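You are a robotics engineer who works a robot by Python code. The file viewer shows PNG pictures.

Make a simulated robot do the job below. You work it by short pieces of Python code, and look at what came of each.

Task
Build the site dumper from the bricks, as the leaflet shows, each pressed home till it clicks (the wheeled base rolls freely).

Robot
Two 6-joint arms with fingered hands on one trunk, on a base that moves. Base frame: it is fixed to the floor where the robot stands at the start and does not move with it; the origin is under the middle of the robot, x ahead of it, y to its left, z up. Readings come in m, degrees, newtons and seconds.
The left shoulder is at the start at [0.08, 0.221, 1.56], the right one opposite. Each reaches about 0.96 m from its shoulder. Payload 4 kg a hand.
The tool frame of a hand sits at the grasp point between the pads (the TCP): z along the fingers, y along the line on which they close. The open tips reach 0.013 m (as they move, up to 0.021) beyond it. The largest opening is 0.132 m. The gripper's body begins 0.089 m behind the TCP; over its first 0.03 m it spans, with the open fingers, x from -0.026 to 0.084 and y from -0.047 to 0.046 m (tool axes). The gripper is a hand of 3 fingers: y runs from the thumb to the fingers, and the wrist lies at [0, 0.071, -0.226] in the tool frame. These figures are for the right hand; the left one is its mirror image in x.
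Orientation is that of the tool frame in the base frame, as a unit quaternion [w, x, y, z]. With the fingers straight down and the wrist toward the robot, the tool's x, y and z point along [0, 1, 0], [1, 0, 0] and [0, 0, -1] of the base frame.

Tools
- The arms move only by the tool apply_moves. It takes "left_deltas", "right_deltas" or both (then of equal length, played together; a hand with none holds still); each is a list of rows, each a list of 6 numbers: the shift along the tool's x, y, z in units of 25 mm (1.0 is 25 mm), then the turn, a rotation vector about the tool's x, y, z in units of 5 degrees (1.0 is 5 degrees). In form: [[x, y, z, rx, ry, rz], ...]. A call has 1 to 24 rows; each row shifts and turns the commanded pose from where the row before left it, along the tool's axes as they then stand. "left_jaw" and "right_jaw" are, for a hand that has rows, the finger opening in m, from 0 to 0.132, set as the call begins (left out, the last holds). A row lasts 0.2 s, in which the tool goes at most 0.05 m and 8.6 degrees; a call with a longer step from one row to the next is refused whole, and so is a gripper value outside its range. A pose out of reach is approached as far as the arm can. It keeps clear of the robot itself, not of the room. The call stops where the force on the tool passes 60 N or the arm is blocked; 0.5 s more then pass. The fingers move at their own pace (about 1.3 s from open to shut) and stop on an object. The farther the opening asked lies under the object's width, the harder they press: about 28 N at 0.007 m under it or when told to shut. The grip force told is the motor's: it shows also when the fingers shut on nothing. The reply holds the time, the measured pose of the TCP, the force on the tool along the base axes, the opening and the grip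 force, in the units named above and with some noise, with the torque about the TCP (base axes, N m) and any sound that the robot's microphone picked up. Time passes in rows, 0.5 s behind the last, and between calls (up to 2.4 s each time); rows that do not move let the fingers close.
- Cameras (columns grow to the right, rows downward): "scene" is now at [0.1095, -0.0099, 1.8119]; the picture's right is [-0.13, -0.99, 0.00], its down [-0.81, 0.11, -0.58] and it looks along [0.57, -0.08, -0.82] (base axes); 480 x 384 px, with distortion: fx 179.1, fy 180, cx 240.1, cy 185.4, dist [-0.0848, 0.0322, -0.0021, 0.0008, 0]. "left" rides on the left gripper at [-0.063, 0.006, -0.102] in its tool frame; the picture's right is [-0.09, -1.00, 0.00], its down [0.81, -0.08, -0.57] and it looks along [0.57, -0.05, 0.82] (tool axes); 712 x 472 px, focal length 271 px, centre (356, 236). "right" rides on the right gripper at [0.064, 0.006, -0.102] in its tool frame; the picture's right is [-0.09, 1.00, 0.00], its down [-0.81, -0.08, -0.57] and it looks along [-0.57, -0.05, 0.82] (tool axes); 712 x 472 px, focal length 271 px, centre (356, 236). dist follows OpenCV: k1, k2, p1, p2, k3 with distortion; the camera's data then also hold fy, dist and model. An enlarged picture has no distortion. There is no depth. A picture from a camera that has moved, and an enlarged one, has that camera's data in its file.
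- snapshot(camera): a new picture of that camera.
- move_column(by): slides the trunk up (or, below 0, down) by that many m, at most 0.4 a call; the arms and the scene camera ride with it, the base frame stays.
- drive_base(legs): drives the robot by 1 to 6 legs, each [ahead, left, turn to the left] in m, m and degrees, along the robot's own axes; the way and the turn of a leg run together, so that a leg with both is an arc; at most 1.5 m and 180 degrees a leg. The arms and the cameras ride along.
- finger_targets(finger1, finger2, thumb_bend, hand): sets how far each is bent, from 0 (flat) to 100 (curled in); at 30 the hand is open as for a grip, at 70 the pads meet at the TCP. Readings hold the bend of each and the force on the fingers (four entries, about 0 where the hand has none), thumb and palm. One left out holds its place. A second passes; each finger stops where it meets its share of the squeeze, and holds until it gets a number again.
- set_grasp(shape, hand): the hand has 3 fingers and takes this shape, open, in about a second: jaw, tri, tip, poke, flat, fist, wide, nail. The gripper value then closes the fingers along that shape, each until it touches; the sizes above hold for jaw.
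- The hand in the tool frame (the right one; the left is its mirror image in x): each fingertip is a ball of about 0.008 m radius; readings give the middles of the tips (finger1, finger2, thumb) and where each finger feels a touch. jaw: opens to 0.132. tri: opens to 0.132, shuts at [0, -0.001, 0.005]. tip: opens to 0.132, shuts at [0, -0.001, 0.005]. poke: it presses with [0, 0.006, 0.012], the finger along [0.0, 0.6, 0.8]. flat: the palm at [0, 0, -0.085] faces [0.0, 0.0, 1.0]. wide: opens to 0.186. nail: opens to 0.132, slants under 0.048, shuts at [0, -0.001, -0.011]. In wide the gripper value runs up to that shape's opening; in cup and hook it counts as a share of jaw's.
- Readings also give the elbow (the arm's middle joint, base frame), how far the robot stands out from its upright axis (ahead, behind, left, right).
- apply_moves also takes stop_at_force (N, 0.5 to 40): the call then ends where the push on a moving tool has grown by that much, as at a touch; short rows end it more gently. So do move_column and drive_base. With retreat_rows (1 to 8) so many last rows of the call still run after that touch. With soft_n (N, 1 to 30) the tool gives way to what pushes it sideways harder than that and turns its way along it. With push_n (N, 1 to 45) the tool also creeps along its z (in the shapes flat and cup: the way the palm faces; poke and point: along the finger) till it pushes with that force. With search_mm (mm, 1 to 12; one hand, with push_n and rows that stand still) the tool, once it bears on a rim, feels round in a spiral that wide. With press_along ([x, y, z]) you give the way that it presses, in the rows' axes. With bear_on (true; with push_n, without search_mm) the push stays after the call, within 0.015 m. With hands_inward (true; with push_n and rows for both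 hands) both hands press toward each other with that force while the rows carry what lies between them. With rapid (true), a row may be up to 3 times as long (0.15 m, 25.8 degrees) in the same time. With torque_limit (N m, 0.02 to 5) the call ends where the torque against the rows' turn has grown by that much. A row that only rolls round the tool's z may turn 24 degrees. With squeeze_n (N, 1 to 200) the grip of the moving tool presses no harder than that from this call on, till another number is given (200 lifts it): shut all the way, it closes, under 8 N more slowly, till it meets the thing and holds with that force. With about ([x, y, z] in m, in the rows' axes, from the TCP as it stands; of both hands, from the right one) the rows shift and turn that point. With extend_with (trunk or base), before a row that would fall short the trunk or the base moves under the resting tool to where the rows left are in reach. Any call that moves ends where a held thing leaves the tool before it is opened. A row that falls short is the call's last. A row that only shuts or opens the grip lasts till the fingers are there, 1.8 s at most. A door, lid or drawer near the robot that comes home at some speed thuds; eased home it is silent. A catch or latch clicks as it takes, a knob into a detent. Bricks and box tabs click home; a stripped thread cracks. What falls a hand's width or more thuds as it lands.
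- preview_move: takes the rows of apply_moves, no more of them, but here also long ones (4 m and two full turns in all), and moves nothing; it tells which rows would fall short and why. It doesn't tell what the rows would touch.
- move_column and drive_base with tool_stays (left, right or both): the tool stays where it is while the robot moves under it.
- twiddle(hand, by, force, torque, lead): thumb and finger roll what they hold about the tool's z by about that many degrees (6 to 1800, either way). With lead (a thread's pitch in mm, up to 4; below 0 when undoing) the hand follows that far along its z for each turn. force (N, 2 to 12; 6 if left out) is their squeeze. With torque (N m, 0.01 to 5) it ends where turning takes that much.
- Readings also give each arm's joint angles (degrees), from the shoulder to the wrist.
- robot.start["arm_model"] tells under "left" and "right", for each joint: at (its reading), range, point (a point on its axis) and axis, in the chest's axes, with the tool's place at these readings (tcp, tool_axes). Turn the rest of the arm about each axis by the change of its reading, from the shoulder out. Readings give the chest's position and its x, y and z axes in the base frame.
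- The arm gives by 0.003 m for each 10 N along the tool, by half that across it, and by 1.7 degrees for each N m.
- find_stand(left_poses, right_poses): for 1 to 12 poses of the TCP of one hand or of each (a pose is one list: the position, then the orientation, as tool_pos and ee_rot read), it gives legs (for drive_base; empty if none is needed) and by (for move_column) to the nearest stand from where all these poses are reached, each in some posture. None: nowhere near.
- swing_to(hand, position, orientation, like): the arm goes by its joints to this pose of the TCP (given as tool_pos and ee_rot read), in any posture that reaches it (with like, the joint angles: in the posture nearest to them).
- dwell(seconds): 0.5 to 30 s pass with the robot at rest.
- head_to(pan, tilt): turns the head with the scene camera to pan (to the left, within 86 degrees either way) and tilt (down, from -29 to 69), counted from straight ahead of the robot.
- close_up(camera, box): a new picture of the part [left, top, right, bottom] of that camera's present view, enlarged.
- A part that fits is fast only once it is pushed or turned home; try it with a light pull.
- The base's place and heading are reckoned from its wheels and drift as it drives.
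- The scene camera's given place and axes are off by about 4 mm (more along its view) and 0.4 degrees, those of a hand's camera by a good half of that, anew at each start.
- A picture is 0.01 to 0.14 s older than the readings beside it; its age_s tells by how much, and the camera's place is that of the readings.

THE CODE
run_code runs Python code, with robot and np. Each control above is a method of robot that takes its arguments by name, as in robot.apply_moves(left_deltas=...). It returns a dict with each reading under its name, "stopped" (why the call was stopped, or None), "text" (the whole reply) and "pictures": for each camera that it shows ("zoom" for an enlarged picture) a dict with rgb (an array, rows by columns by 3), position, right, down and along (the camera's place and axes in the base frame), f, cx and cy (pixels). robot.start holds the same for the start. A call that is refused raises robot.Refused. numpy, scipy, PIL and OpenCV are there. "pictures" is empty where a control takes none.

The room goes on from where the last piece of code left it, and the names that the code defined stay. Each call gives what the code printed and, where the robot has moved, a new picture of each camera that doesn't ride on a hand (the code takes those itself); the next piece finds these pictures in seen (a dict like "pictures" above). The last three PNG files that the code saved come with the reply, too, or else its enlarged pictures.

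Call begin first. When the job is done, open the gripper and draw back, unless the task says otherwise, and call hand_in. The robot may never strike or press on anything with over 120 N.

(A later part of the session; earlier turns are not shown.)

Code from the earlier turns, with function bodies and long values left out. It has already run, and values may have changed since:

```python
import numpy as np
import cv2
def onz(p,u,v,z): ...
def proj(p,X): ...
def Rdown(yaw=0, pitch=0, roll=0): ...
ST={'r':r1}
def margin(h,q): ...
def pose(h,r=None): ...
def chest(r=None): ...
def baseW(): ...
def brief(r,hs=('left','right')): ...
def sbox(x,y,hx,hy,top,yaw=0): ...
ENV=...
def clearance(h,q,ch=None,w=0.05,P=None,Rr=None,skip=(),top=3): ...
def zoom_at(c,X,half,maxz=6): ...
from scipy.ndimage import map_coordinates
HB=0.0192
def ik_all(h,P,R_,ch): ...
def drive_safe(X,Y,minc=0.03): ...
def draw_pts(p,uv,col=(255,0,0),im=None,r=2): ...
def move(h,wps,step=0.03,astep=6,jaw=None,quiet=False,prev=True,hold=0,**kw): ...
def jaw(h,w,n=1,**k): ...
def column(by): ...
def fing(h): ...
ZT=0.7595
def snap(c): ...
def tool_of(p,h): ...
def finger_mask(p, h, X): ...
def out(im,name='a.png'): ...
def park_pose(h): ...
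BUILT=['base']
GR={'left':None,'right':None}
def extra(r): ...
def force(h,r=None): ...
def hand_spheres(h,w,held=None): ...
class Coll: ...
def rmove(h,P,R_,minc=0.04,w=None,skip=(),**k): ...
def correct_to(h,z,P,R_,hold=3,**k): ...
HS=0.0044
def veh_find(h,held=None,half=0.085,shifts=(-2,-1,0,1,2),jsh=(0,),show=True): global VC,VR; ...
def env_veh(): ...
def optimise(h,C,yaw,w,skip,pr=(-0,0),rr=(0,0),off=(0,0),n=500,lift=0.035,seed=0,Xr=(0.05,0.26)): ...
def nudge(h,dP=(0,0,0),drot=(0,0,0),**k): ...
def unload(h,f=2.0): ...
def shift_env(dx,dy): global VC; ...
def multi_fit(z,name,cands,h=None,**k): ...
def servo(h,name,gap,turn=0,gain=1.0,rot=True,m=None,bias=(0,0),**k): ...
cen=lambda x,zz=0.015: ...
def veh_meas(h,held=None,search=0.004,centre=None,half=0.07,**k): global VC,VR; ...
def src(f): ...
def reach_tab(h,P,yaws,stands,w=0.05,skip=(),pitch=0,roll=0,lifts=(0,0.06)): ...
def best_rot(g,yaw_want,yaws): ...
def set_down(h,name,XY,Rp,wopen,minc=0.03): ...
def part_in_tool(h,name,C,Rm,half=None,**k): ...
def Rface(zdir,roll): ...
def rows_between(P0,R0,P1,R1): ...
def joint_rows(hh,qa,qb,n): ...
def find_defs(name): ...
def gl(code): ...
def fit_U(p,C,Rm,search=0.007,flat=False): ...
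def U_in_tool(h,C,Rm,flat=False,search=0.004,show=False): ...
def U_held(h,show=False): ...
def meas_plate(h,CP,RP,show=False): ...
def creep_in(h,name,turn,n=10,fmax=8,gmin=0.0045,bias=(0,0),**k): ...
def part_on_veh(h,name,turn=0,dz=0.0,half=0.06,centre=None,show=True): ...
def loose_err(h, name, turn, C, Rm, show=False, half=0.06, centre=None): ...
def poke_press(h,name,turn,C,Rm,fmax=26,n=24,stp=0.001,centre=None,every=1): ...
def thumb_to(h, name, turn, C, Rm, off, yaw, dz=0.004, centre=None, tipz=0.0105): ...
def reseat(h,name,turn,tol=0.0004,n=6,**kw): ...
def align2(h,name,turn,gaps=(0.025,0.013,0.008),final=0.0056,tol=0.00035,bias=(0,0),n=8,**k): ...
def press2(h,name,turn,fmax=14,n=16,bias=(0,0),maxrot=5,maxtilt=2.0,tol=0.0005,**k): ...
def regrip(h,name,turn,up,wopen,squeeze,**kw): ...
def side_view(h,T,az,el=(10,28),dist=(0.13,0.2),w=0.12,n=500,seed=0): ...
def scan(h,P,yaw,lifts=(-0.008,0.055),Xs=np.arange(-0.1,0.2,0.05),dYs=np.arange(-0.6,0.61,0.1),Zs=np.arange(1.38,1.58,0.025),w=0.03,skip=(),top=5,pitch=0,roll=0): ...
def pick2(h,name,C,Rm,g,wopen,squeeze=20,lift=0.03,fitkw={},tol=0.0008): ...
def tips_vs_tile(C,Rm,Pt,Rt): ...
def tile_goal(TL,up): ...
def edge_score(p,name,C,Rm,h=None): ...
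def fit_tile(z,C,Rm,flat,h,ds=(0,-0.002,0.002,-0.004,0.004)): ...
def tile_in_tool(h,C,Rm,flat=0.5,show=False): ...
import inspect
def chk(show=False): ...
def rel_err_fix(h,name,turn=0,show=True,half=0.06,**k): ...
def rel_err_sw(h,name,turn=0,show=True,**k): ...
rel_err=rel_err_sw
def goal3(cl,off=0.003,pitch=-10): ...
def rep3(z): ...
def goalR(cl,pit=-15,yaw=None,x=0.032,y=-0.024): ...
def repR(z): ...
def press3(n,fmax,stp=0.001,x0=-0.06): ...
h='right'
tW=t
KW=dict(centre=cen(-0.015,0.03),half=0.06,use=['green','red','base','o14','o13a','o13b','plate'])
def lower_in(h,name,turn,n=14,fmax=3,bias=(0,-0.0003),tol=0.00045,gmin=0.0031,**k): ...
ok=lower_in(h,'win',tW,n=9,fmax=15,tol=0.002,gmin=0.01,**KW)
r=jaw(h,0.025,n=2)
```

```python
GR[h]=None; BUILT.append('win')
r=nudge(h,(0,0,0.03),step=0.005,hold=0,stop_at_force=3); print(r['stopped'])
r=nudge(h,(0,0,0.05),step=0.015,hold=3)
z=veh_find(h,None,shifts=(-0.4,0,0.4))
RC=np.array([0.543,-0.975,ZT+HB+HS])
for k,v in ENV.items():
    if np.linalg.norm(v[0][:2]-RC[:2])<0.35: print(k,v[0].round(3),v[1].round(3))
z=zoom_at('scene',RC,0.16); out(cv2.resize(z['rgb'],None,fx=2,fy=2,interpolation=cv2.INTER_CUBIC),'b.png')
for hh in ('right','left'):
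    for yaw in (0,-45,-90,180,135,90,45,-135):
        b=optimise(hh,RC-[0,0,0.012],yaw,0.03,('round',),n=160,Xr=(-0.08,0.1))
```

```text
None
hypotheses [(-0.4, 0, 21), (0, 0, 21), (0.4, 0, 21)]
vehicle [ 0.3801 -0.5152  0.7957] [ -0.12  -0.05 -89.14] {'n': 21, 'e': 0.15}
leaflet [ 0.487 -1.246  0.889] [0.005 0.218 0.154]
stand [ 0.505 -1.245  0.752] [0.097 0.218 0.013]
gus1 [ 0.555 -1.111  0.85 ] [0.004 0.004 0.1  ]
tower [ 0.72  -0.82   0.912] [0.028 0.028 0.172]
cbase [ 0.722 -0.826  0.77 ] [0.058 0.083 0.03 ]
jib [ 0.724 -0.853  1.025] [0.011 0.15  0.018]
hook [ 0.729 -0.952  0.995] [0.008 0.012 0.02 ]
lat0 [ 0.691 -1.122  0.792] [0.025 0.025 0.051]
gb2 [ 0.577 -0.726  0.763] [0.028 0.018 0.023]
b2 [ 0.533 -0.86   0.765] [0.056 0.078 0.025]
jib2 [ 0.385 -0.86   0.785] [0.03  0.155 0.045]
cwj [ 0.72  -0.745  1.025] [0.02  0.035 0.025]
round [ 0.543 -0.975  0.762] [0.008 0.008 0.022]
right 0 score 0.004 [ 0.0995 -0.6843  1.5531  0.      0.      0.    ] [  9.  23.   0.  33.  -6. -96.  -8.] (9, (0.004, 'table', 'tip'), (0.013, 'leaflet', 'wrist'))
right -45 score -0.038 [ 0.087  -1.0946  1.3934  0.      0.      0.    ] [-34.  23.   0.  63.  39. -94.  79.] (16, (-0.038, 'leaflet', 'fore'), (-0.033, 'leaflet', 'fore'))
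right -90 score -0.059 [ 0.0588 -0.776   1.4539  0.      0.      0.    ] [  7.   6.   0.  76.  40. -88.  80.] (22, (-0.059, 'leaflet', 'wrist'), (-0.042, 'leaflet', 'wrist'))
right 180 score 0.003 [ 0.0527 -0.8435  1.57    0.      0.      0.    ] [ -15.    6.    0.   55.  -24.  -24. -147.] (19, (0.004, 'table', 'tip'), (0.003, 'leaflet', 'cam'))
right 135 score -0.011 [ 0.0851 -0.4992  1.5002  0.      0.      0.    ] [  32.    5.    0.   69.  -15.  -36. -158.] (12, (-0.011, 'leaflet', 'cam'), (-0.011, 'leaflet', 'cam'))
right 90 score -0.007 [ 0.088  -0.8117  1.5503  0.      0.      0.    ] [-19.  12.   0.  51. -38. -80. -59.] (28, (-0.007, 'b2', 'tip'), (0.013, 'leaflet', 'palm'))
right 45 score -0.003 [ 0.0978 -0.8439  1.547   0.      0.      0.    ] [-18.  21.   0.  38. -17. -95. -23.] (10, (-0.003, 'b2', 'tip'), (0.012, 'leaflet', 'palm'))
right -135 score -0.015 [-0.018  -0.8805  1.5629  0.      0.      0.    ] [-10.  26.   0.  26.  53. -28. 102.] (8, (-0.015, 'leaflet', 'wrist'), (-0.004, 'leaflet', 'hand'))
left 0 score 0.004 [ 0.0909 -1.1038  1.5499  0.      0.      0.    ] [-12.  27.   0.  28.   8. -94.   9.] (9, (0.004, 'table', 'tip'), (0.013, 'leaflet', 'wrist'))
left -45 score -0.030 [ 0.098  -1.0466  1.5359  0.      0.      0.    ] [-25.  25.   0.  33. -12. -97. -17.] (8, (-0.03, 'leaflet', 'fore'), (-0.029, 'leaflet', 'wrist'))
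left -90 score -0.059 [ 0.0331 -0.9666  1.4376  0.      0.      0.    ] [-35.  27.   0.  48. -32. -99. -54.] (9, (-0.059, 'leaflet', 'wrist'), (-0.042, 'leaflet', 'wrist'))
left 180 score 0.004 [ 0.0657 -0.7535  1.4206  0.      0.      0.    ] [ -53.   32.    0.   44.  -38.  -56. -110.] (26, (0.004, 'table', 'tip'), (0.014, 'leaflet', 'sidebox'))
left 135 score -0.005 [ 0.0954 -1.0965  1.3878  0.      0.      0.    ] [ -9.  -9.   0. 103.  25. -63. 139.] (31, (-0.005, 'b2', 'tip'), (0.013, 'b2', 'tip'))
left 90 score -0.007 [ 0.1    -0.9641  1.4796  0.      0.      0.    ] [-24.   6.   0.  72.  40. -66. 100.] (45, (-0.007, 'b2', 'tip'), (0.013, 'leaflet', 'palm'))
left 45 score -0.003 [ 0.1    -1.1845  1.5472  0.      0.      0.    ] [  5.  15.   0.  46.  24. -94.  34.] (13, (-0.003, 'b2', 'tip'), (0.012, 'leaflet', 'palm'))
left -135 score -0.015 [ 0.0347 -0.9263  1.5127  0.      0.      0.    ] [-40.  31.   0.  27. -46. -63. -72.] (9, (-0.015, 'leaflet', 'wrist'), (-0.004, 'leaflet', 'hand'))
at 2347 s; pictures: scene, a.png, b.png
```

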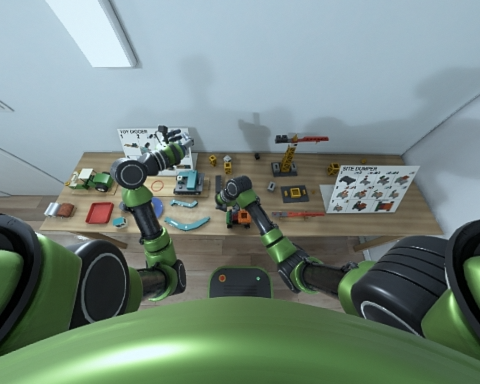

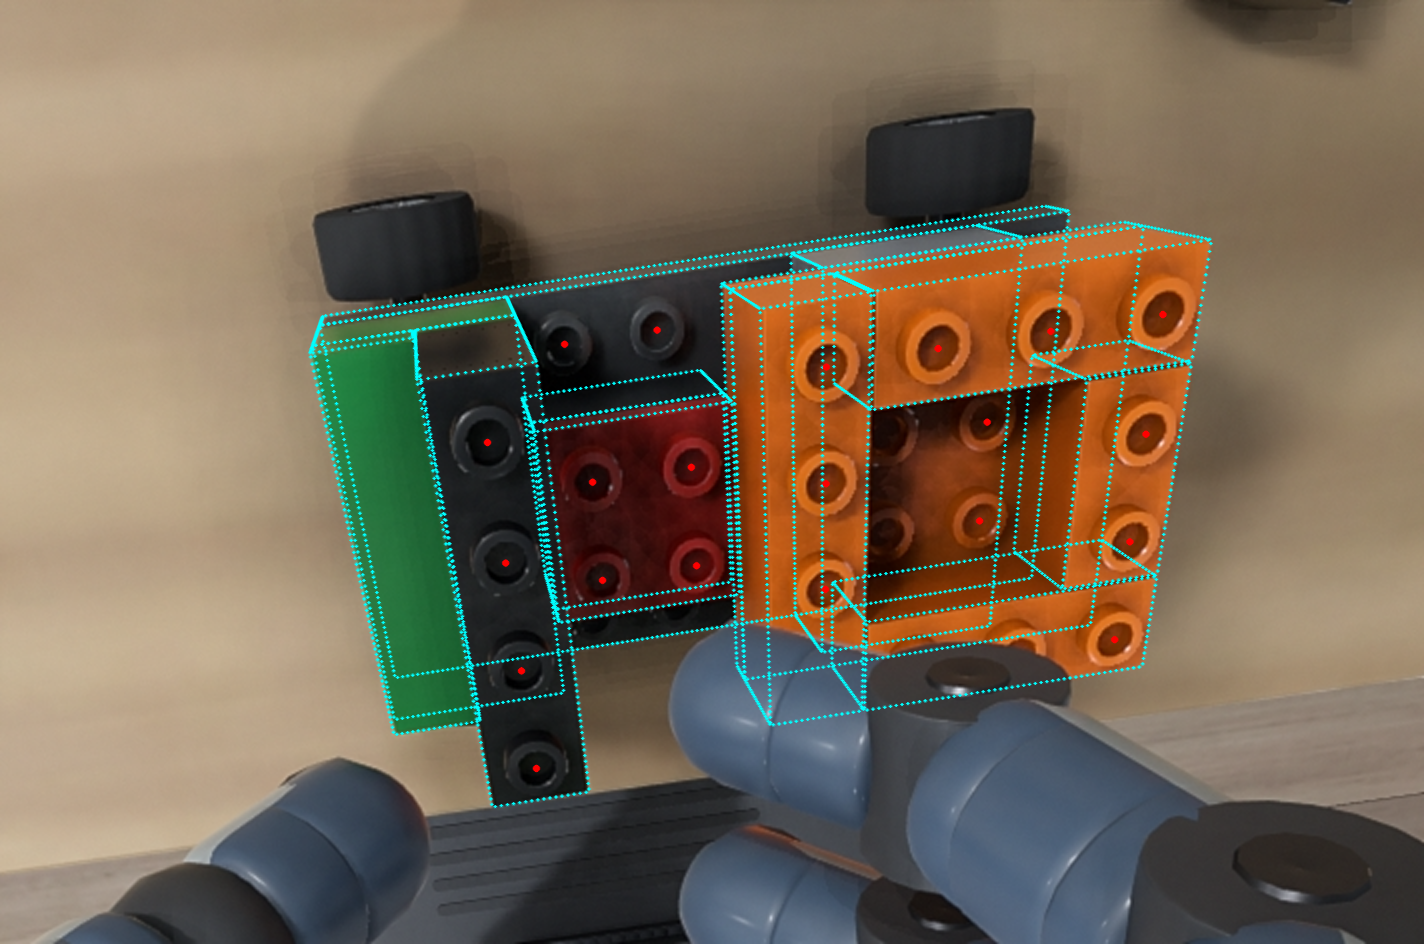

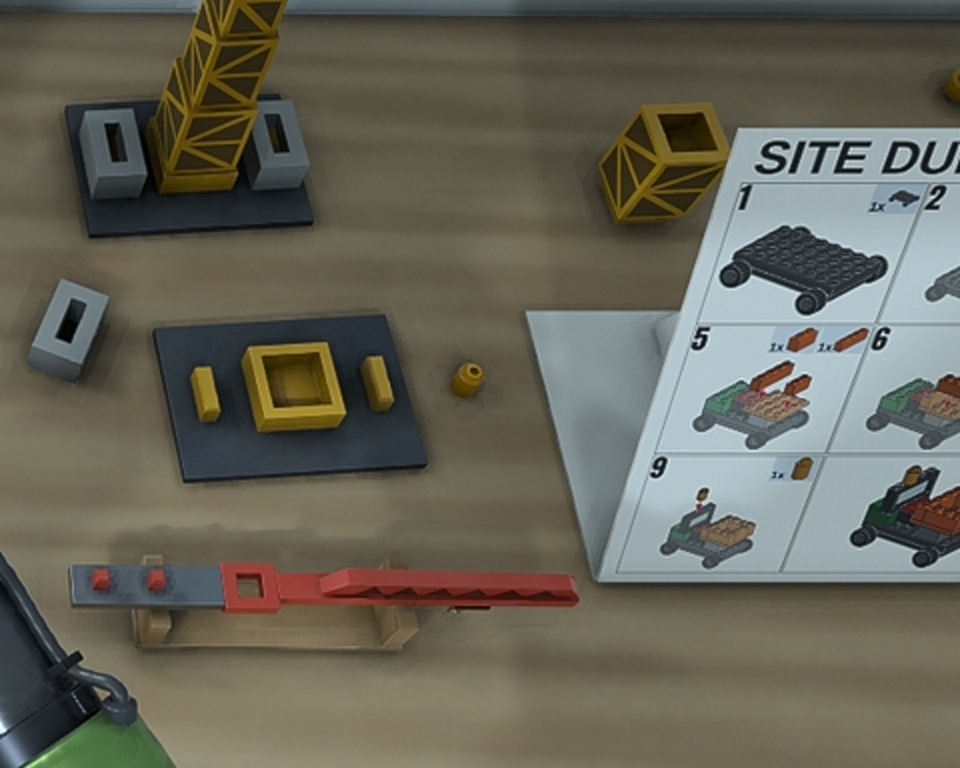

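```python
zs=zoom_at('scene',RC,0.16); sc_=2
def px(u,v,zz): return onz(zs,np.array([u,v])/sc_,zz)
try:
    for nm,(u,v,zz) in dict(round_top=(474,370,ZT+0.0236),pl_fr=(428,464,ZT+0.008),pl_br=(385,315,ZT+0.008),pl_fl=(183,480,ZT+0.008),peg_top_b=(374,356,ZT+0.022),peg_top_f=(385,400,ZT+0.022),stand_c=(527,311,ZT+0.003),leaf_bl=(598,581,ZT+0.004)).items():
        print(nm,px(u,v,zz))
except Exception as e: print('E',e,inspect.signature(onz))
for yaw in (150,165,180):
    for rr in ((0,0),(-6,6)):
        b=optimise('left',RC-[0,0,0.006],yaw,0.028,('round','table'),n=400,Xr=(-0.06,0.1),rr=rr,lift=0.06)
```

```text
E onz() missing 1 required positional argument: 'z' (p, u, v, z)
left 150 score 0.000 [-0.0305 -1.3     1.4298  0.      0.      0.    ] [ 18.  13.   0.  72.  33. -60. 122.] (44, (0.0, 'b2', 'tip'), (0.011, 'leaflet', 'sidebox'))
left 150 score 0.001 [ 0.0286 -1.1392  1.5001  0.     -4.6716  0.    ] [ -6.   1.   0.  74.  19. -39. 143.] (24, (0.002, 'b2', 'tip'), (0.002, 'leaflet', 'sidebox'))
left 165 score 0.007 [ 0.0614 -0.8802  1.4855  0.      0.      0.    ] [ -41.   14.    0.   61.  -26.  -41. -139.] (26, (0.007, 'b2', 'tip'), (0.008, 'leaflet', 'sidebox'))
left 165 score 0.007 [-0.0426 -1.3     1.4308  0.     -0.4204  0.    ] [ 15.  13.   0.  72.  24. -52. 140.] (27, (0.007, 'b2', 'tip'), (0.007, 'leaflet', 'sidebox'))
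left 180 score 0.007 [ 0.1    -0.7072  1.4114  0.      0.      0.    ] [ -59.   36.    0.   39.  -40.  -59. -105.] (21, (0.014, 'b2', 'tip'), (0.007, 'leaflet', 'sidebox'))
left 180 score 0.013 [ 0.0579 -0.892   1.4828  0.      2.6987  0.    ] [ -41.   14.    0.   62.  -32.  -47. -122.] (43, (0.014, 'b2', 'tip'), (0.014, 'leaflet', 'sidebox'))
at 2347 s; pictures: 3545_zoom.png
```

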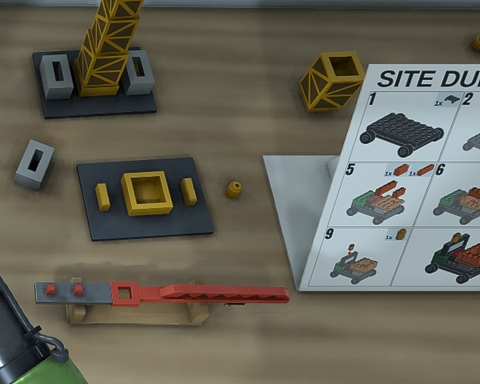

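```python
def px(u,v,zz): return onz(zs,u/sc_,v/sc_,zz)
for nm,(u,v,zz) in dict(round_top=(474,370,ZT+0.0236),round_bot=(463,386,ZT),pl_fr=(428,464,ZT+0.008),pl_br=(385,315,ZT+0.008),pl_fl=(183,480,ZT+0.008),peg_top_b=(374,356,ZT+0.022),peg_top_f=(385,400,ZT+0.022),peg_bot_f=(383,411,ZT+0.008),sock_fr=(347,404,ZT+0.03),stand_c=(527,311,ZT+0.003),leaf_bl=(598,581,ZT+0.004),leaf_tl=(737,128,1.023)).items():
    print(nm,px(u,v,zz))
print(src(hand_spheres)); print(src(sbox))
z=zoom_at('scene',RC+[0,0.04,0],0.06); out(cv2.resize(z['rgb'],None,fx=2,fy=2,interpolation=cv2.INTER_CUBIC),'b.png')
```

```text
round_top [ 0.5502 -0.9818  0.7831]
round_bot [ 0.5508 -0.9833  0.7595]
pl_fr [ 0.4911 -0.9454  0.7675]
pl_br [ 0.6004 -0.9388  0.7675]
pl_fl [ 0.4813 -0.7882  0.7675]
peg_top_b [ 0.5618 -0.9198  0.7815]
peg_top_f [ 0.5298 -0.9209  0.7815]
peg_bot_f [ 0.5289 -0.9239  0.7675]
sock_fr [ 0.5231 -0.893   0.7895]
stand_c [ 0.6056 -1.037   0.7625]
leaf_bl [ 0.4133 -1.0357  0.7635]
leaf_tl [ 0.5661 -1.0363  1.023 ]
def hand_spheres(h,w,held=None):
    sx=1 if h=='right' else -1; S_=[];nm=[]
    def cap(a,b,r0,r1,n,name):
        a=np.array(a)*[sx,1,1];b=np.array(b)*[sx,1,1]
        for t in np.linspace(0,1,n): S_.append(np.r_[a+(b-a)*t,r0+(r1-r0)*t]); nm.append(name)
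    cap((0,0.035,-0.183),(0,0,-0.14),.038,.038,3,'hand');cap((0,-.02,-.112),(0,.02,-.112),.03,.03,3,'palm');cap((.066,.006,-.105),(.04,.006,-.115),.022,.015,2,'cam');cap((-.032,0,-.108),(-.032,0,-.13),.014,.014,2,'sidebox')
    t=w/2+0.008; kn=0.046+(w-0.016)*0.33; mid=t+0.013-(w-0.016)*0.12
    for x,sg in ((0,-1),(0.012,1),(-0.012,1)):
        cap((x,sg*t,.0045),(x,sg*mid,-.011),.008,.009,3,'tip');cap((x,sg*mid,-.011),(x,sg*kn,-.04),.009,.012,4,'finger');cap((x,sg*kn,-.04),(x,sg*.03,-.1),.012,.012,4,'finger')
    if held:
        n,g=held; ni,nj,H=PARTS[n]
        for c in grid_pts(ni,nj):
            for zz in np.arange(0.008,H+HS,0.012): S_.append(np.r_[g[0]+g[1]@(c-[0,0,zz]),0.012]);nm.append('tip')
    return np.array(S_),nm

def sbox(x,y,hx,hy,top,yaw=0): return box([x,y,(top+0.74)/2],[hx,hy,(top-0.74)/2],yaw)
at 2347 s; pictures: b.png
```

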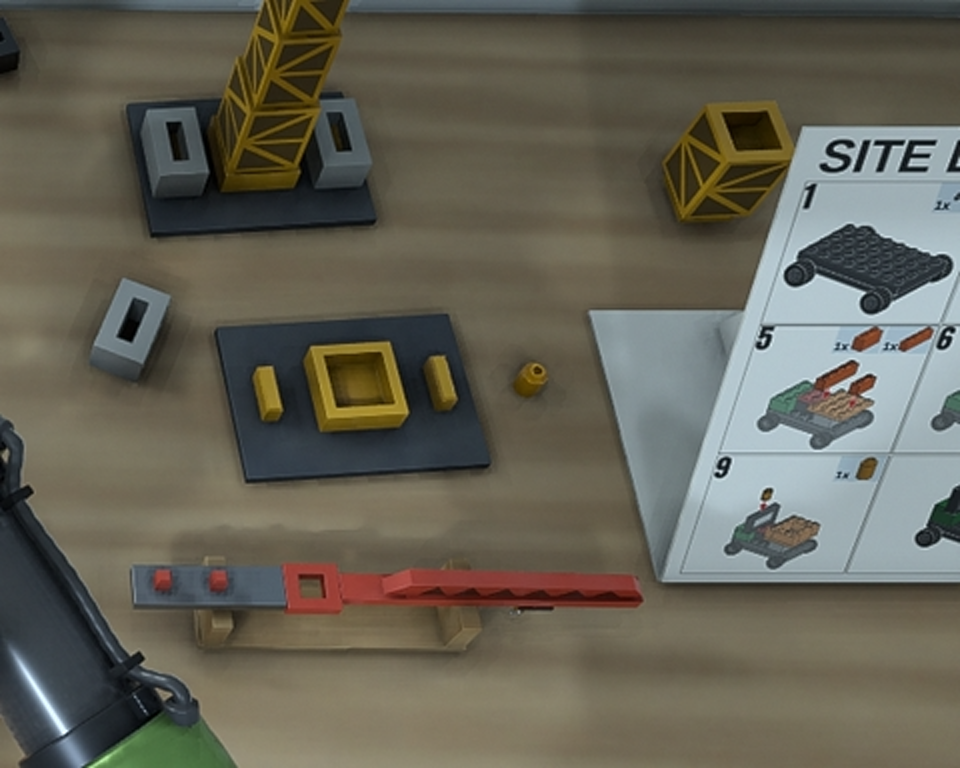

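```python
dS=np.array([0.007,-0.0075,0]); 
for k in ('leaflet','stand','gus1','gus2','tower','cbase','jib','hook','lat0','jib2','round','gb2','cwj','cone'):
    ENV[k]=(ENV[k][0]+dS,)+tuple(ENV[k][1:])
RC=np.array([0.550,-0.982,ZT+HB+HS])
ENV['b2']=sbox(0.541,-0.864,0.056,0.080,ZT+0.009,3.5); ENV['b2peg']=sbox(0.546,-0.921,0.018,0.006,ZT+0.027,3.5); ENV['b2sock']=sbox(0.546,-0.864,0.028,0.031,ZT+0.036,3.5); ENV['b2peg2']=sbox(0.540,-0.808,0.018,0.006,ZT+0.027,3.5)
BB={}
for yaw in (90,110,130,150):
    BB[yaw]=optimise('left',RC-[0,0,0.0115],yaw,0.028,('round','table'),n=500,Xr=(-0.06,0.08),pr=(-12,0),lift=0.07)
```

```text
left 90 score 0.006 [ 0.063  -0.8833  1.5073 -0.6854  0.      0.    ] [-31.  24.   0.  41.  46. -51.  96.] (23, (0.006, 'b2', 'tip'), (0.006, 'leaflet', 'palm'))
left 110 score 0.006 [ 0.0519 -1.2048  1.36    0.      0.      0.    ] [ 10.   3.   0.  95.  39. -90. 103.] (16, (0.006, 'b2', 'tip'), (0.008, 'leaflet', 'palm'))
left 130 score 0.006 [-0.0438 -1.2723  1.4839  0.      0.      0.    ] [ 15.  23.   0.  47.  43. -59.  96.] (29, (0.006, 'b2', 'tip'), (0.014, 'leaflet', 'palm'))
left 150 score 0.009 [ 0.0402 -1.2227  1.3965  0.      0.      0.    ] [  8.  -1.   0.  94.  27. -63. 136.] (31, (0.009, 'b2', 'tip'), (0.012, 'leaflet', 'sidebox'))
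at 2347 s; pictures: none, as the robot has not moved
```

```python
st=np.array([0.03,-1.18,1.42]); ch=(st,np.eye(3))
def only(keys,w=0.028,ch=ch):
    cf=Coll('left',w,[k for k in ENV if k not in keys],ch=ch); cf.O=np.array([[9,9,9,0.]]); return cf
cl_=only(('leaflet','gus1','stand')); cb_=only(('b2','b2peg','b2sock')); co_=only([k for k in ENV if k not in ('leaflet','gus1','stand','b2','b2peg','b2sock','round','table')])
for yaw in (120,135,150,165):
  for pit,rol in ((0,0),(-4,0),(-4,3),(0,4)):
    Rg=Rdown(yaw,pit,rol); P=RC-[0,0,0.0115]-Rg[:,2]*0.0045-Rg[:,1]*0.0026; s='%d %d %d: '%(yaw,pit,rol)
    for d in ((0,0,0),(0,0,0.028),(0,0.03,0.06)):
        q=ik_all('left',P+d,Rg,ch)
        s+=' | none' if q is None else ' | m%d L%.3f(%s) B%.3f O%.3f(%s)'%(margin('left',q),cl_(q,True)[0],cl_(q,True)[2],cb_(q,True)[0],co_(q,True)[0],co_(q,True)[1])
    print(s)
```

```text
120 0 0:  | m42 L0.021(tip) B0.007 O0.082(jib2) | m38 L0.016(hand) B0.026 O0.083(jib2) | m31 L0.039(palm) B0.037 O0.089(tower)
120 -4 0:  | m42 L0.023(tip) B0.005 O0.080(jib2) | m39 L0.024(hand) B0.024 O0.081(jib2) | m32 L0.044(palm) B0.036 O0.089(tower)
120 -4 3:  | m40 L0.023(tip) B0.004 O0.082(jib2) | m36 L0.029(hand) B0.024 O0.083(jib2) | m30 L0.048(palm) B0.035 O0.084(tower)
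120 0 4:  | m39 L0.022(tip) B0.006 O0.081(cbase) | m35 L0.024(hand) B0.025 O0.086(jib2) | m28 L0.045(palm) B0.036 O0.082(tower)
135 0 0:  | m48 L0.020(sidebox) B0.007 O0.074(jib2) | m46 L0.015(sidebox) B0.027 O0.075(jib2) | m40 L0.043(palm) B0.037 O0.086(jib2)
135 -4 0:  | m52 L0.024(sidebox) B0.006 O0.072(jib2) | m49 L0.022(sidebox) B0.025 O0.073(jib2) | m42 L0.047(palm) B0.036 O0.082(jib2)
135 -4 3:  | m50 L0.027(tip) B0.005 O0.073(jib2) | m46 L0.027(sidebox) B0.025 O0.074(jib2) | m40 L0.052(palm) B0.035 O0.084(jib2)
135 0 4:  | m48 L0.026(tip) B0.006 O0.076(jib2) | m44 L0.023(sidebox) B0.026 O0.077(jib2) | m37 L0.051(sidebox) B0.036 O0.086(tower)
150 0 0:  | m31 L0.020(sidebox) B0.010 O0.069(jib2) | m29 L0.012(sidebox) B0.028 O0.070(jib2) | m31 L0.040(sidebox) B0.037 O0.081(jib2)
150 -4 0:  | m35 L0.020(sidebox) B0.008 O0.066(jib2) | m32 L0.015(sidebox) B0.027 O0.067(jib2) | m34 L0.044(sidebox) B0.036 O0.077(jib2)
150 -4 3:  | m35 L0.026(sidebox) B0.008 O0.067(jib2) | m32 L0.022(sidebox) B0.026 O0.068(jib2) | m34 L0.050(sidebox) B0.035 O0.078(jib2)
150 0 4:  | m32 L0.028(sidebox) B0.009 O0.071(jib2) | m30 L0.021(sidebox) B0.027 O0.072(jib2) | m31 L0.048(sidebox) B0.036 O0.083(jib2)
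165 0 0:  | m10 L0.020(hand) B0.013 O0.067(jib2) | m9 L0.014(sidebox) B0.029 O0.068(jib2) | m13 L0.038(sidebox) B0.038 O0.080(jib2)
165 -4 0:  | m12 L0.019(sidebox) B0.012 O0.064(jib2) | m11 L0.012(sidebox) B0.028 O0.065(jib2) | m15 L0.040(sidebox) B0.036 O0.075(jib2)
165 -4 3:  | m14 L0.025(sidebox) B0.012 O0.065(jib2) | m13 L0.019(sidebox) B0.028 O0.066(jib2) | m16 L0.046(sidebox) B0.036 O0.076(jib2)
165 0 4:  | m13 L0.030(sidebox) B0.013 O0.068(jib2) | m11 L0.022(sidebox) B0.029 O0.069(jib2) | m14 L0.047(sidebox) B0.037 O0.081(jib2)
at 2347 s; pictures: none, as the robot has not moved
```

```python
r=nudge('right',(0,-0.03,0.04),step=0.02,hold=0)
r=rmove('right',*park_pose('right'),minc=0.04,step=0.04,astep=7,quiet=True); print(r['stopped'],pose('right')[0])
r=drive_safe(0.025,-1.17); print(baseW(),chest()[0])
ch2=(chest()[0]+[0,0,1.43-chest()[0][2]],chest()[1])
for hh in ('left','right'): print(hh,clearance(hh,ST['r'][hh+'_joint angles'],ch2,ST['r'][hh+'_grip_width'])[0])
zs=zoom_at('scene',RC,0.06); out(cv2.resize(zs['rgb'],None,fx=2,fy=2,interpolation=cv2.INTER_CUBIC),'b.png')
```

```text
route 2 min clearance 0.040 []
None [ 0.5032 -0.7406  1.283 ]
base [0.9117, -0.7449, 49.6] un [1.1765 0.0239] None
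baseW [ 0.0236 -1.1771  0.    ]
[ 0.0236 -1.1771  0.    ] [ 0.0253 -1.1725  1.4888]
left (0.197, 'tower', 'tip')
right (0.178, 'wallR', 'wrist')
at 2357 s; pictures: scene, b.png
```

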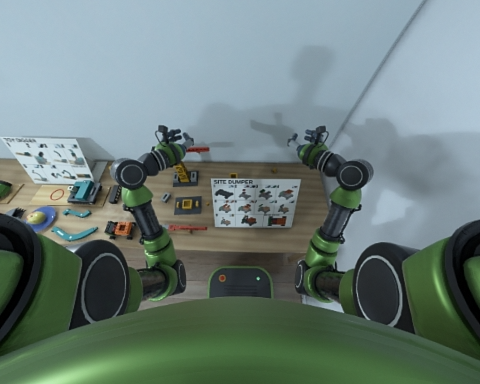

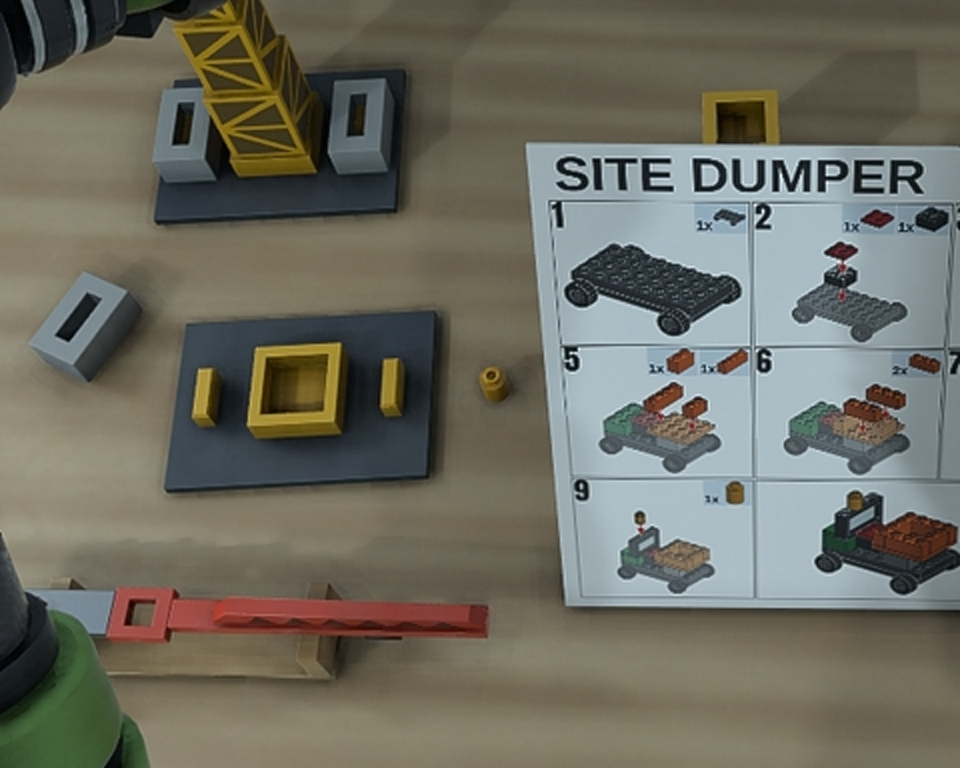

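```python
for nm,(u,v,zz) in dict(round_top=(492,375,ZT+0.0236),pl_fr=(428,473,ZT+0.008),pl_br=(435,311,ZT+0.008),peg_top_b=(393,358,ZT+0.022),leaf_bl=(566,605,ZT+0.004),leaf_tl=(526,144,1.023)).items():
    print(nm,px(u,v,zz))
RC2=px(492,375,ZT+0.0236); dS=np.r_[(RC2-RC)[:2],0]; print(dS)
for k in ('leaflet','stand','gus1','gus2','tower','cbase','jib','hook','lat0','jib2','round','gb2','cwj','cone','b2','b2peg','b2sock','b2peg2'):
    ENV[k]=(ENV[k][0]+dS,)+tuple(ENV[k][1:])
RC=RC+dS
column(1.43-chest()[0][2])
h='left'; Rg=Rdown(137,0,2); Pg=RC-[0,0,0.0115]-Rg[:,2]*0.0045-Rg[:,1]*0.0026
for d in ((0,0,0),(0,0.008,0.03),(0,0.035,0.07)):
    q=ik_all(h,Pg+d,Rg,chest()); print(q.round(0),margin(h,q),Coll(h,0.028,('round','table'))(q,True))
r=jaw(h,0.03,n=1,squeeze_n=200)
r=rmove(h,Pg+[0,0.035,0.07],Rg,minc=0.035,w=0.03,step=0.03,astep=6,hold=3)
z=zoom_at(h,RC,0.025); out(cv2.resize(z['rgb'],None,fx=2,fy=2,interpolation=cv2.INTER_CUBIC),'a.png')
zz=snap(h); out(zz['rgb'],'b.png')
```

```text
round_top [ 0.552  -0.984   0.7831]
pl_fr [ 0.4949 -0.9484  0.7675]
pl_br [ 0.6032 -0.941   0.7675]
peg_top_b [ 0.5641 -0.922   0.7815]
leaf_bl [ 0.4155 -1.0361  0.7635]
leaf_tl [ 0.5677 -1.0371  1.023 ]
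[ 0.002 -0.002  0.   ]
chest [ 0.0274 -1.1746  1.4296] None
[  3.   4.   0.  82.  33. -62. 125.] 46.76489950577718 (0.007, 'b2', 'tip', 0.292, 0.261)
[  4.   4.   0.  88.  32. -67. 127.] 44.75209074815393 (0.021, 'b2peg', 'tip', 0.292, 0.261)
[  8.   4.   0.  94.  32. -75. 128.] 40.451000246958586 (0.047, 'b2sock', 'tip', 0.292, 0.261)
route 2 min clearance 0.035 []
t=2365.4 stop=None
 left P=[ 0.5525 -0.9515  0.8476] F=[ 0.4  0.3 -0.1] M=[-0.03 -0.01  0.01] w=0.0288 g=0.0 q=[8.1, 3.3, 0.0, 95.7, 32.2, -74.8, 127.7]
at 2365 s; pictures: scene, a.png, b.png
```

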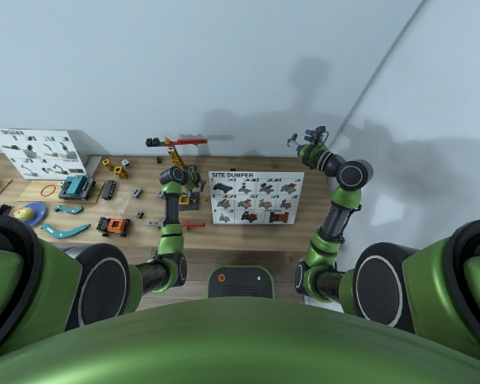

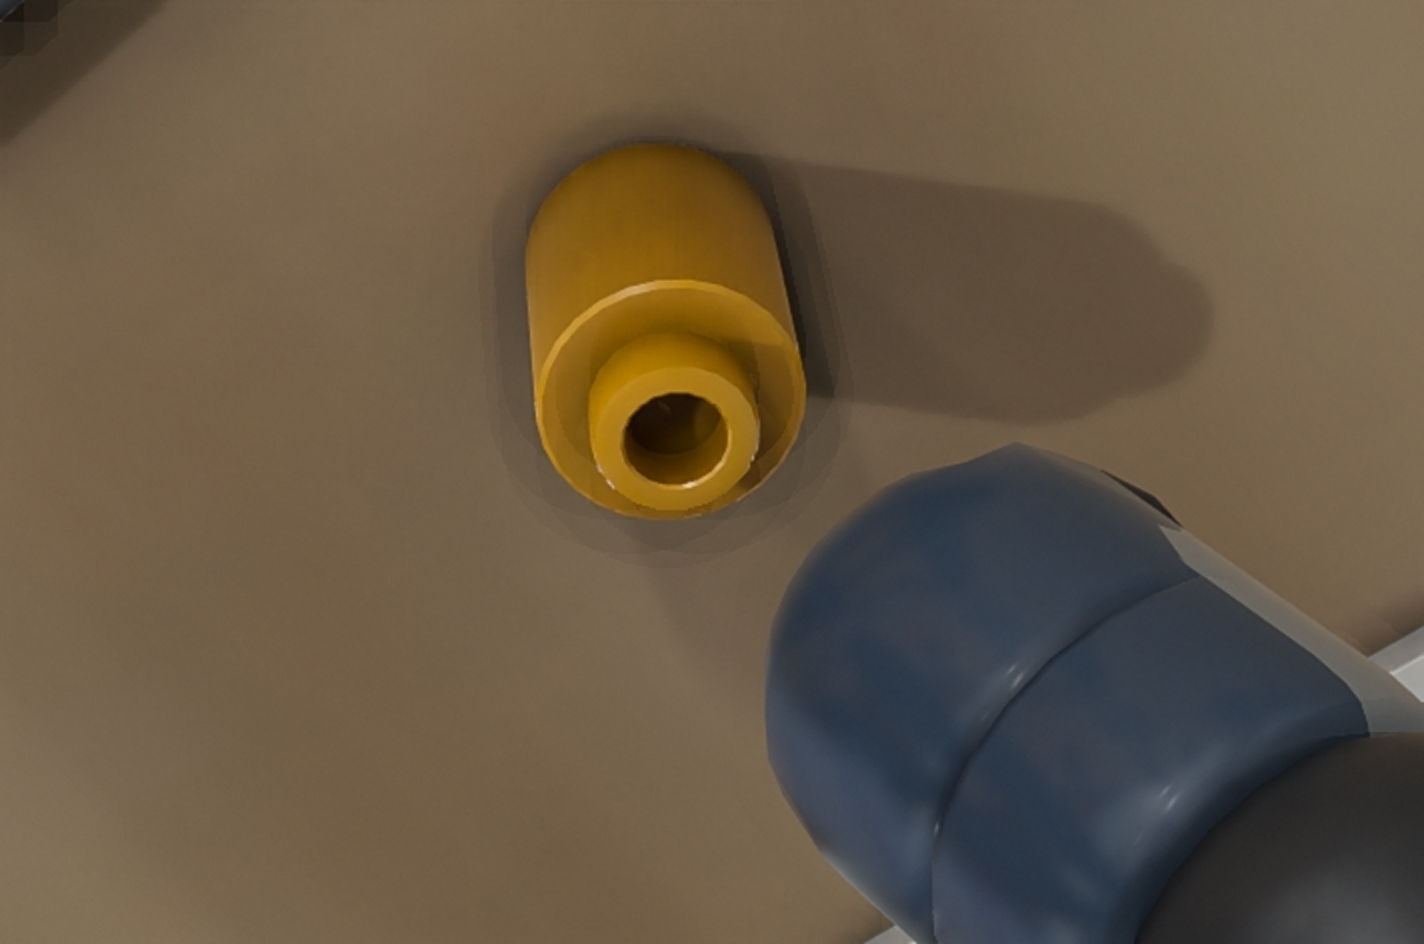

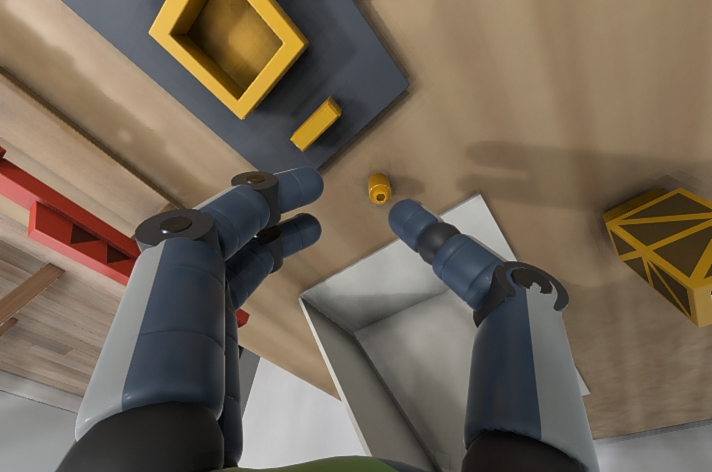

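```python
from scipy.optimize import least_squares
RR=[0.0078,0.0030,0.0048]
def round_pts(p,C,a,rr=None):
    # C: stud top centre, a: axis (up). returns 3D points, outward 3D normals, kind (0 silhouette,1 hole)
    r,ri,ro=rr or RR; v=p['position']-C; u=v-a*(v@a); du=np.linalg.norm(u); u/=du; w=np.cross(a,u); th0=np.arccos(r/du)
    X=[];N=[];K=[]
    d=lambda t: np.cos(t)*u+np.sin(t)*w
    for t in np.linspace(-th0,th0,25): X.append(C-a*(HS+HB)+r*d(t));N.append(d(t));K.append(0)
    for s in (-1,1):
        for zz in np.linspace(0.001,HB-0.001,14): X.append(C-a*(HS+zz)+r*d(s*th0));N.append(d(s*th0));K.append(0)
        for t in np.linspace(th0,th0+0.6,8): X.append(C-a*HS+r*d(s*t));N.append(d(s*t));K.append(0)
    for t in np.linspace(0,2*np.pi,24,endpoint=False): X.append(C+ri*d(t));N.append(d(t));K.append(1)
    return np.array(X),np.array(N),np.array(K)
def fit_round(p,C,a=(0,0,1.),h=None,flat=None,rr=None,sea=(25,10,5,3,3),fixz=None,freer=False):
    rgb=cv2.GaussianBlur(p['rgb'].astype(float),(0,0),0.7); Y=(rgb[...,0]-rgb[...,2])/(rgb.sum(2)/3+12); L=np.log(rgb.sum(2)/3+8)
    C=np.array(C,float); a=np.array(a,float); rr=list(rr or RR); a0=a.copy()
    for se in sea:
        X,N,K=round_pts(p,C,a,rr); uv=proj(p,X); n=proj(p,X+N*0.0003)-uv
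        t=proj(p,X+np.cross(a,N)*0.0003)-uv; sil=(np.arange(len(K))>=25)&(K==0)&(np.abs(((p['position']-X)*N).sum(1))<2e-4)
        t[sil]=(proj(p,X+a*0.0003)-uv)[sil]; t/=np.linalg.norm(t,axis=1)[:,None]; nn=t[:,::-1]*[1,-1]; nn*=np.sign((nn*n).sum(1))[:,None]
        s=np.arange(-se,se+.01,0.25); Q=uv[:,None]+nn[:,None]*s[None,:,None]
        def sm(I,o): return map_coordinates(I,[(Q+nn[:,None]*o)[...,1],(Q+nn[:,None]*o)[...,0]],order=1,mode='nearest')
        G=np.where(K[:,None]==0,sm(Y,-1)-sm(Y,1),sm(L,1)-sm(L,-1)); i=G.argmax(1); gm=G.max(1)
        ok=(gm>np.where(K==0,0.12,0.12))&(i>0)&(i<len(s)-1)
        if h: ok&=~finger_mask(p,h,X)
        E=uv+nn*s[i][:,None]; kpx=((C-p['position'])@p['along'])/p['f']*1000
        def unp(x):
            aa=a+np.cross(np.r_[x[3]*np.cross(a,[1,0,0])+x[4]*np.cross(a,[0,1,0])],a); aa/=np.linalg.norm(aa); return C+x[:3],aa,[rr[0]+x[5],rr[1]+x[6],rr[2]]
        def res(x):
            c,aa,r_=unp(x); X2,_,_=round_pts(p,c,aa,r_); e=((proj(p,X2)-E)*nn).sum(1)[ok]*kpx
            ex=[x[5]*(10 if freer else 1e6),x[6]*(10 if freer else 1e6)]
            if flat: ex+=list((aa-a0)*57.3*flat)
            if fixz is not None: ex.append((c[2]-fixz)*1e4)
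            return np.r_[e,ex]
        o=least_squares(res,np.zeros(7),x_scale=[1e-3]*3+[0.02]*2+[1e-4]*2,loss='soft_l1',f_scale=0.08 if se<8 else 0.5); C,a,rr=unp(o.x)
    e=res(o.x)[:ok.sum()]
    return C,a,dict(n0=int((ok&(K==0)).sum()),n1=int((ok&(K==1)).sum()),e=round(float(np.abs(e).mean()),3),r=[round(x*1000,2) for x in rr[:2]])
def draw_round(p,C,a,im=None):
    X,_,_=round_pts(p,C,a); uv=(proj(p,X)+0.5)*2-0.5
    if im is None: im=cv2.resize(p['rgb'],None,fx=2,fy=2,interpolation=cv2.INTER_CUBIC)
    return draw_pts(p,uv,(0,255,255),im,2)
C0=onz(z,674/2,440/2,ZT+HB+HS); print(C0)
for kw in (dict(flat=1,fixz=ZT+HB+HS+0.001,freer=True),dict(flat=1,freer=True),dict(flat=1),dict()):
    C1,a1,info=fit_round(z,C0,h=h,**kw); print(C1,a1,info)
out(draw_round(z,C1,a1))
```

```text
[ 0.5514 -0.981   0.7831]
[ 0.5518 -0.9805  0.7841] [0.01   0.0174 0.9998] {'n0': 66, 'n1': 24, 'e': 0.064, 'r': [np.float64(7.88), np.float64(2.88)]}
[ 0.5497 -0.9845  0.7758] [ 0.0005 -0.0004  1.    ] {'n0': 66, 'n1': 24, 'e': 0.061, 'r': [np.float64(8.29), np.float64(3.05)]}
[ 0.5516 -0.9808  0.7835] [0.0042 0.0069 1.    ] {'n0': 69, 'n1': 24, 'e': 0.107, 'r': [np.float64(7.8), np.float64(3.0)]}
[ 0.5522 -0.9799  0.7854] [0.0135 0.0198 0.9997] {'n0': 66, 'n1': 24, 'e': 0.091, 'r': [np.float64(7.8), np.float64(3.0)]}
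at 2365 s; pictures: a.png
```

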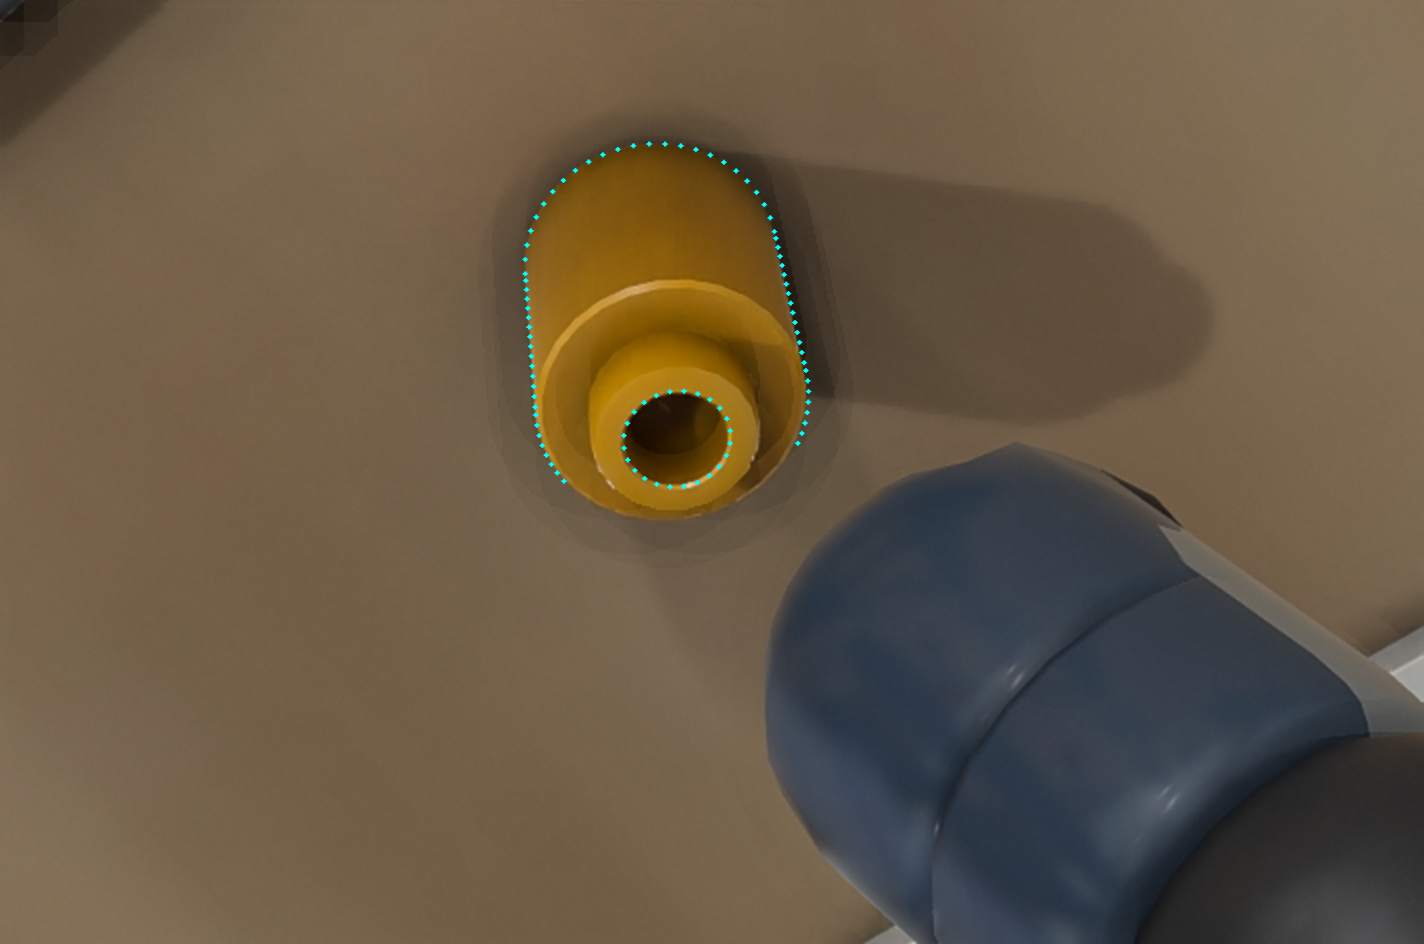

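```python
RR=[0.00788,0.00288,0.0048]; RC=np.array([0.5518,-0.9805,0.7838])
def gR(RC): 
    Rg=Rdown(137,0,1); return RC-[0,0,0.0105]-Rg[:,2]*0.0045-Rg[:,1]*0.002,Rg
def seeR(C,show=False,**k):
    z=zoom_at(h,C,0.022); C1,a1,info=fit_round(z,C,h=h,**k); Pt,Rt=tool_of(z,h)
    print('round',C1,a1.round(3),'in tool',(Rt.T@(C1-Pt)*1000).round(2),(Rt.T@a1).round(3),info)
    if show: out(draw_round(z,C1,a1))
    return z,C1,a1
Pg,Rg=gR(RC)
r=move(h,[(Pg+[0,0.008,0.032],Rg)],step=0.008,hold=3,stop_at_force=3,jaw=0.027); 
z,C1,a1=seeR(RC,flat=1); RC=np.r_[C1[:2],RC[2]] if abs(C1[2]-RC[2])>0.002 else C1
for d in ((0,0,0.02),(0,0,0.008),(0,0,0.0005)):
    Pg,Rg=gR(RC); r=correct_to(h,z,Pg+d,Rg,step=0.004,stop_at_force=2.5)
    if r['stopped']: brief(r,(h,)); break
    z,C1,a1=seeR(RC,show=True,flat=1); RC=np.r_[C1[:2],RC[2]] if abs(C1[2]-RC[2])>0.002 else C1
fing(h); print(force(h))
```

```text
t=2367.9 stop=None
 left P=[ 0.5534 -0.9726  0.8109] F=[-0.4 -0.1  0.1] M=[ 0.01 -0.    0.01] w=0.0273 g=0.0 q=[5.1, 2.8, 0.0, 90.0, 32.2, -67.6, 126.8]
round [ 0.5516 -0.9826  0.7831] [0.007 0.009 1.   ] in tool [ 8.11 -4.65 27.18] [ 0.013 -0.003 -1.   ] {'n0': 68, 'n1': 24, 'e': 0.089, 'r': [np.float64(7.88), np.float64(2.88)]}
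round [ 0.5519 -0.982   0.7832] [0.005 0.006 1.   ] in tool [-2.03  2.5  12.6 ] [ 0.009  0.001 -1.   ] {'n0': 67, 'n1': 24, 'e': 0.08, 'r': [np.float64(7.88), np.float64(2.88)]}
round [ 0.5521 -0.982   0.7826] [0.009 0.008 1.   ] in tool [1.19 1.55 1.3 ] [ 0.006  0.001 -1.   ] {'n0': 65, 'n1': 23, 'e': 0.067, 'r': [np.float64(7.88), np.float64(2.88)]}
round [ 0.5518 -0.9802  0.7851] [0.012 0.016 1.   ] in tool [-0.2   0.75 -6.2 ] [-0.008 -0.003 -1.   ] {'n0': 64, 'n1': 24, 'e': 0.067, 'r': [np.float64(7.88), np.float64(2.88)]}
   tips [[-0.0123, 0.0219, 0.0061], [0.0121, 0.0229, 0.0058], [0.0004, -0.0227, 0.0049]] ff [0.0, 0.0, 0.1, 0.0, 0.0, 0.0] {}
[ 0.1296 -0.1523  0.2   ]
at 2372 s; pictures: scene, a.png
```

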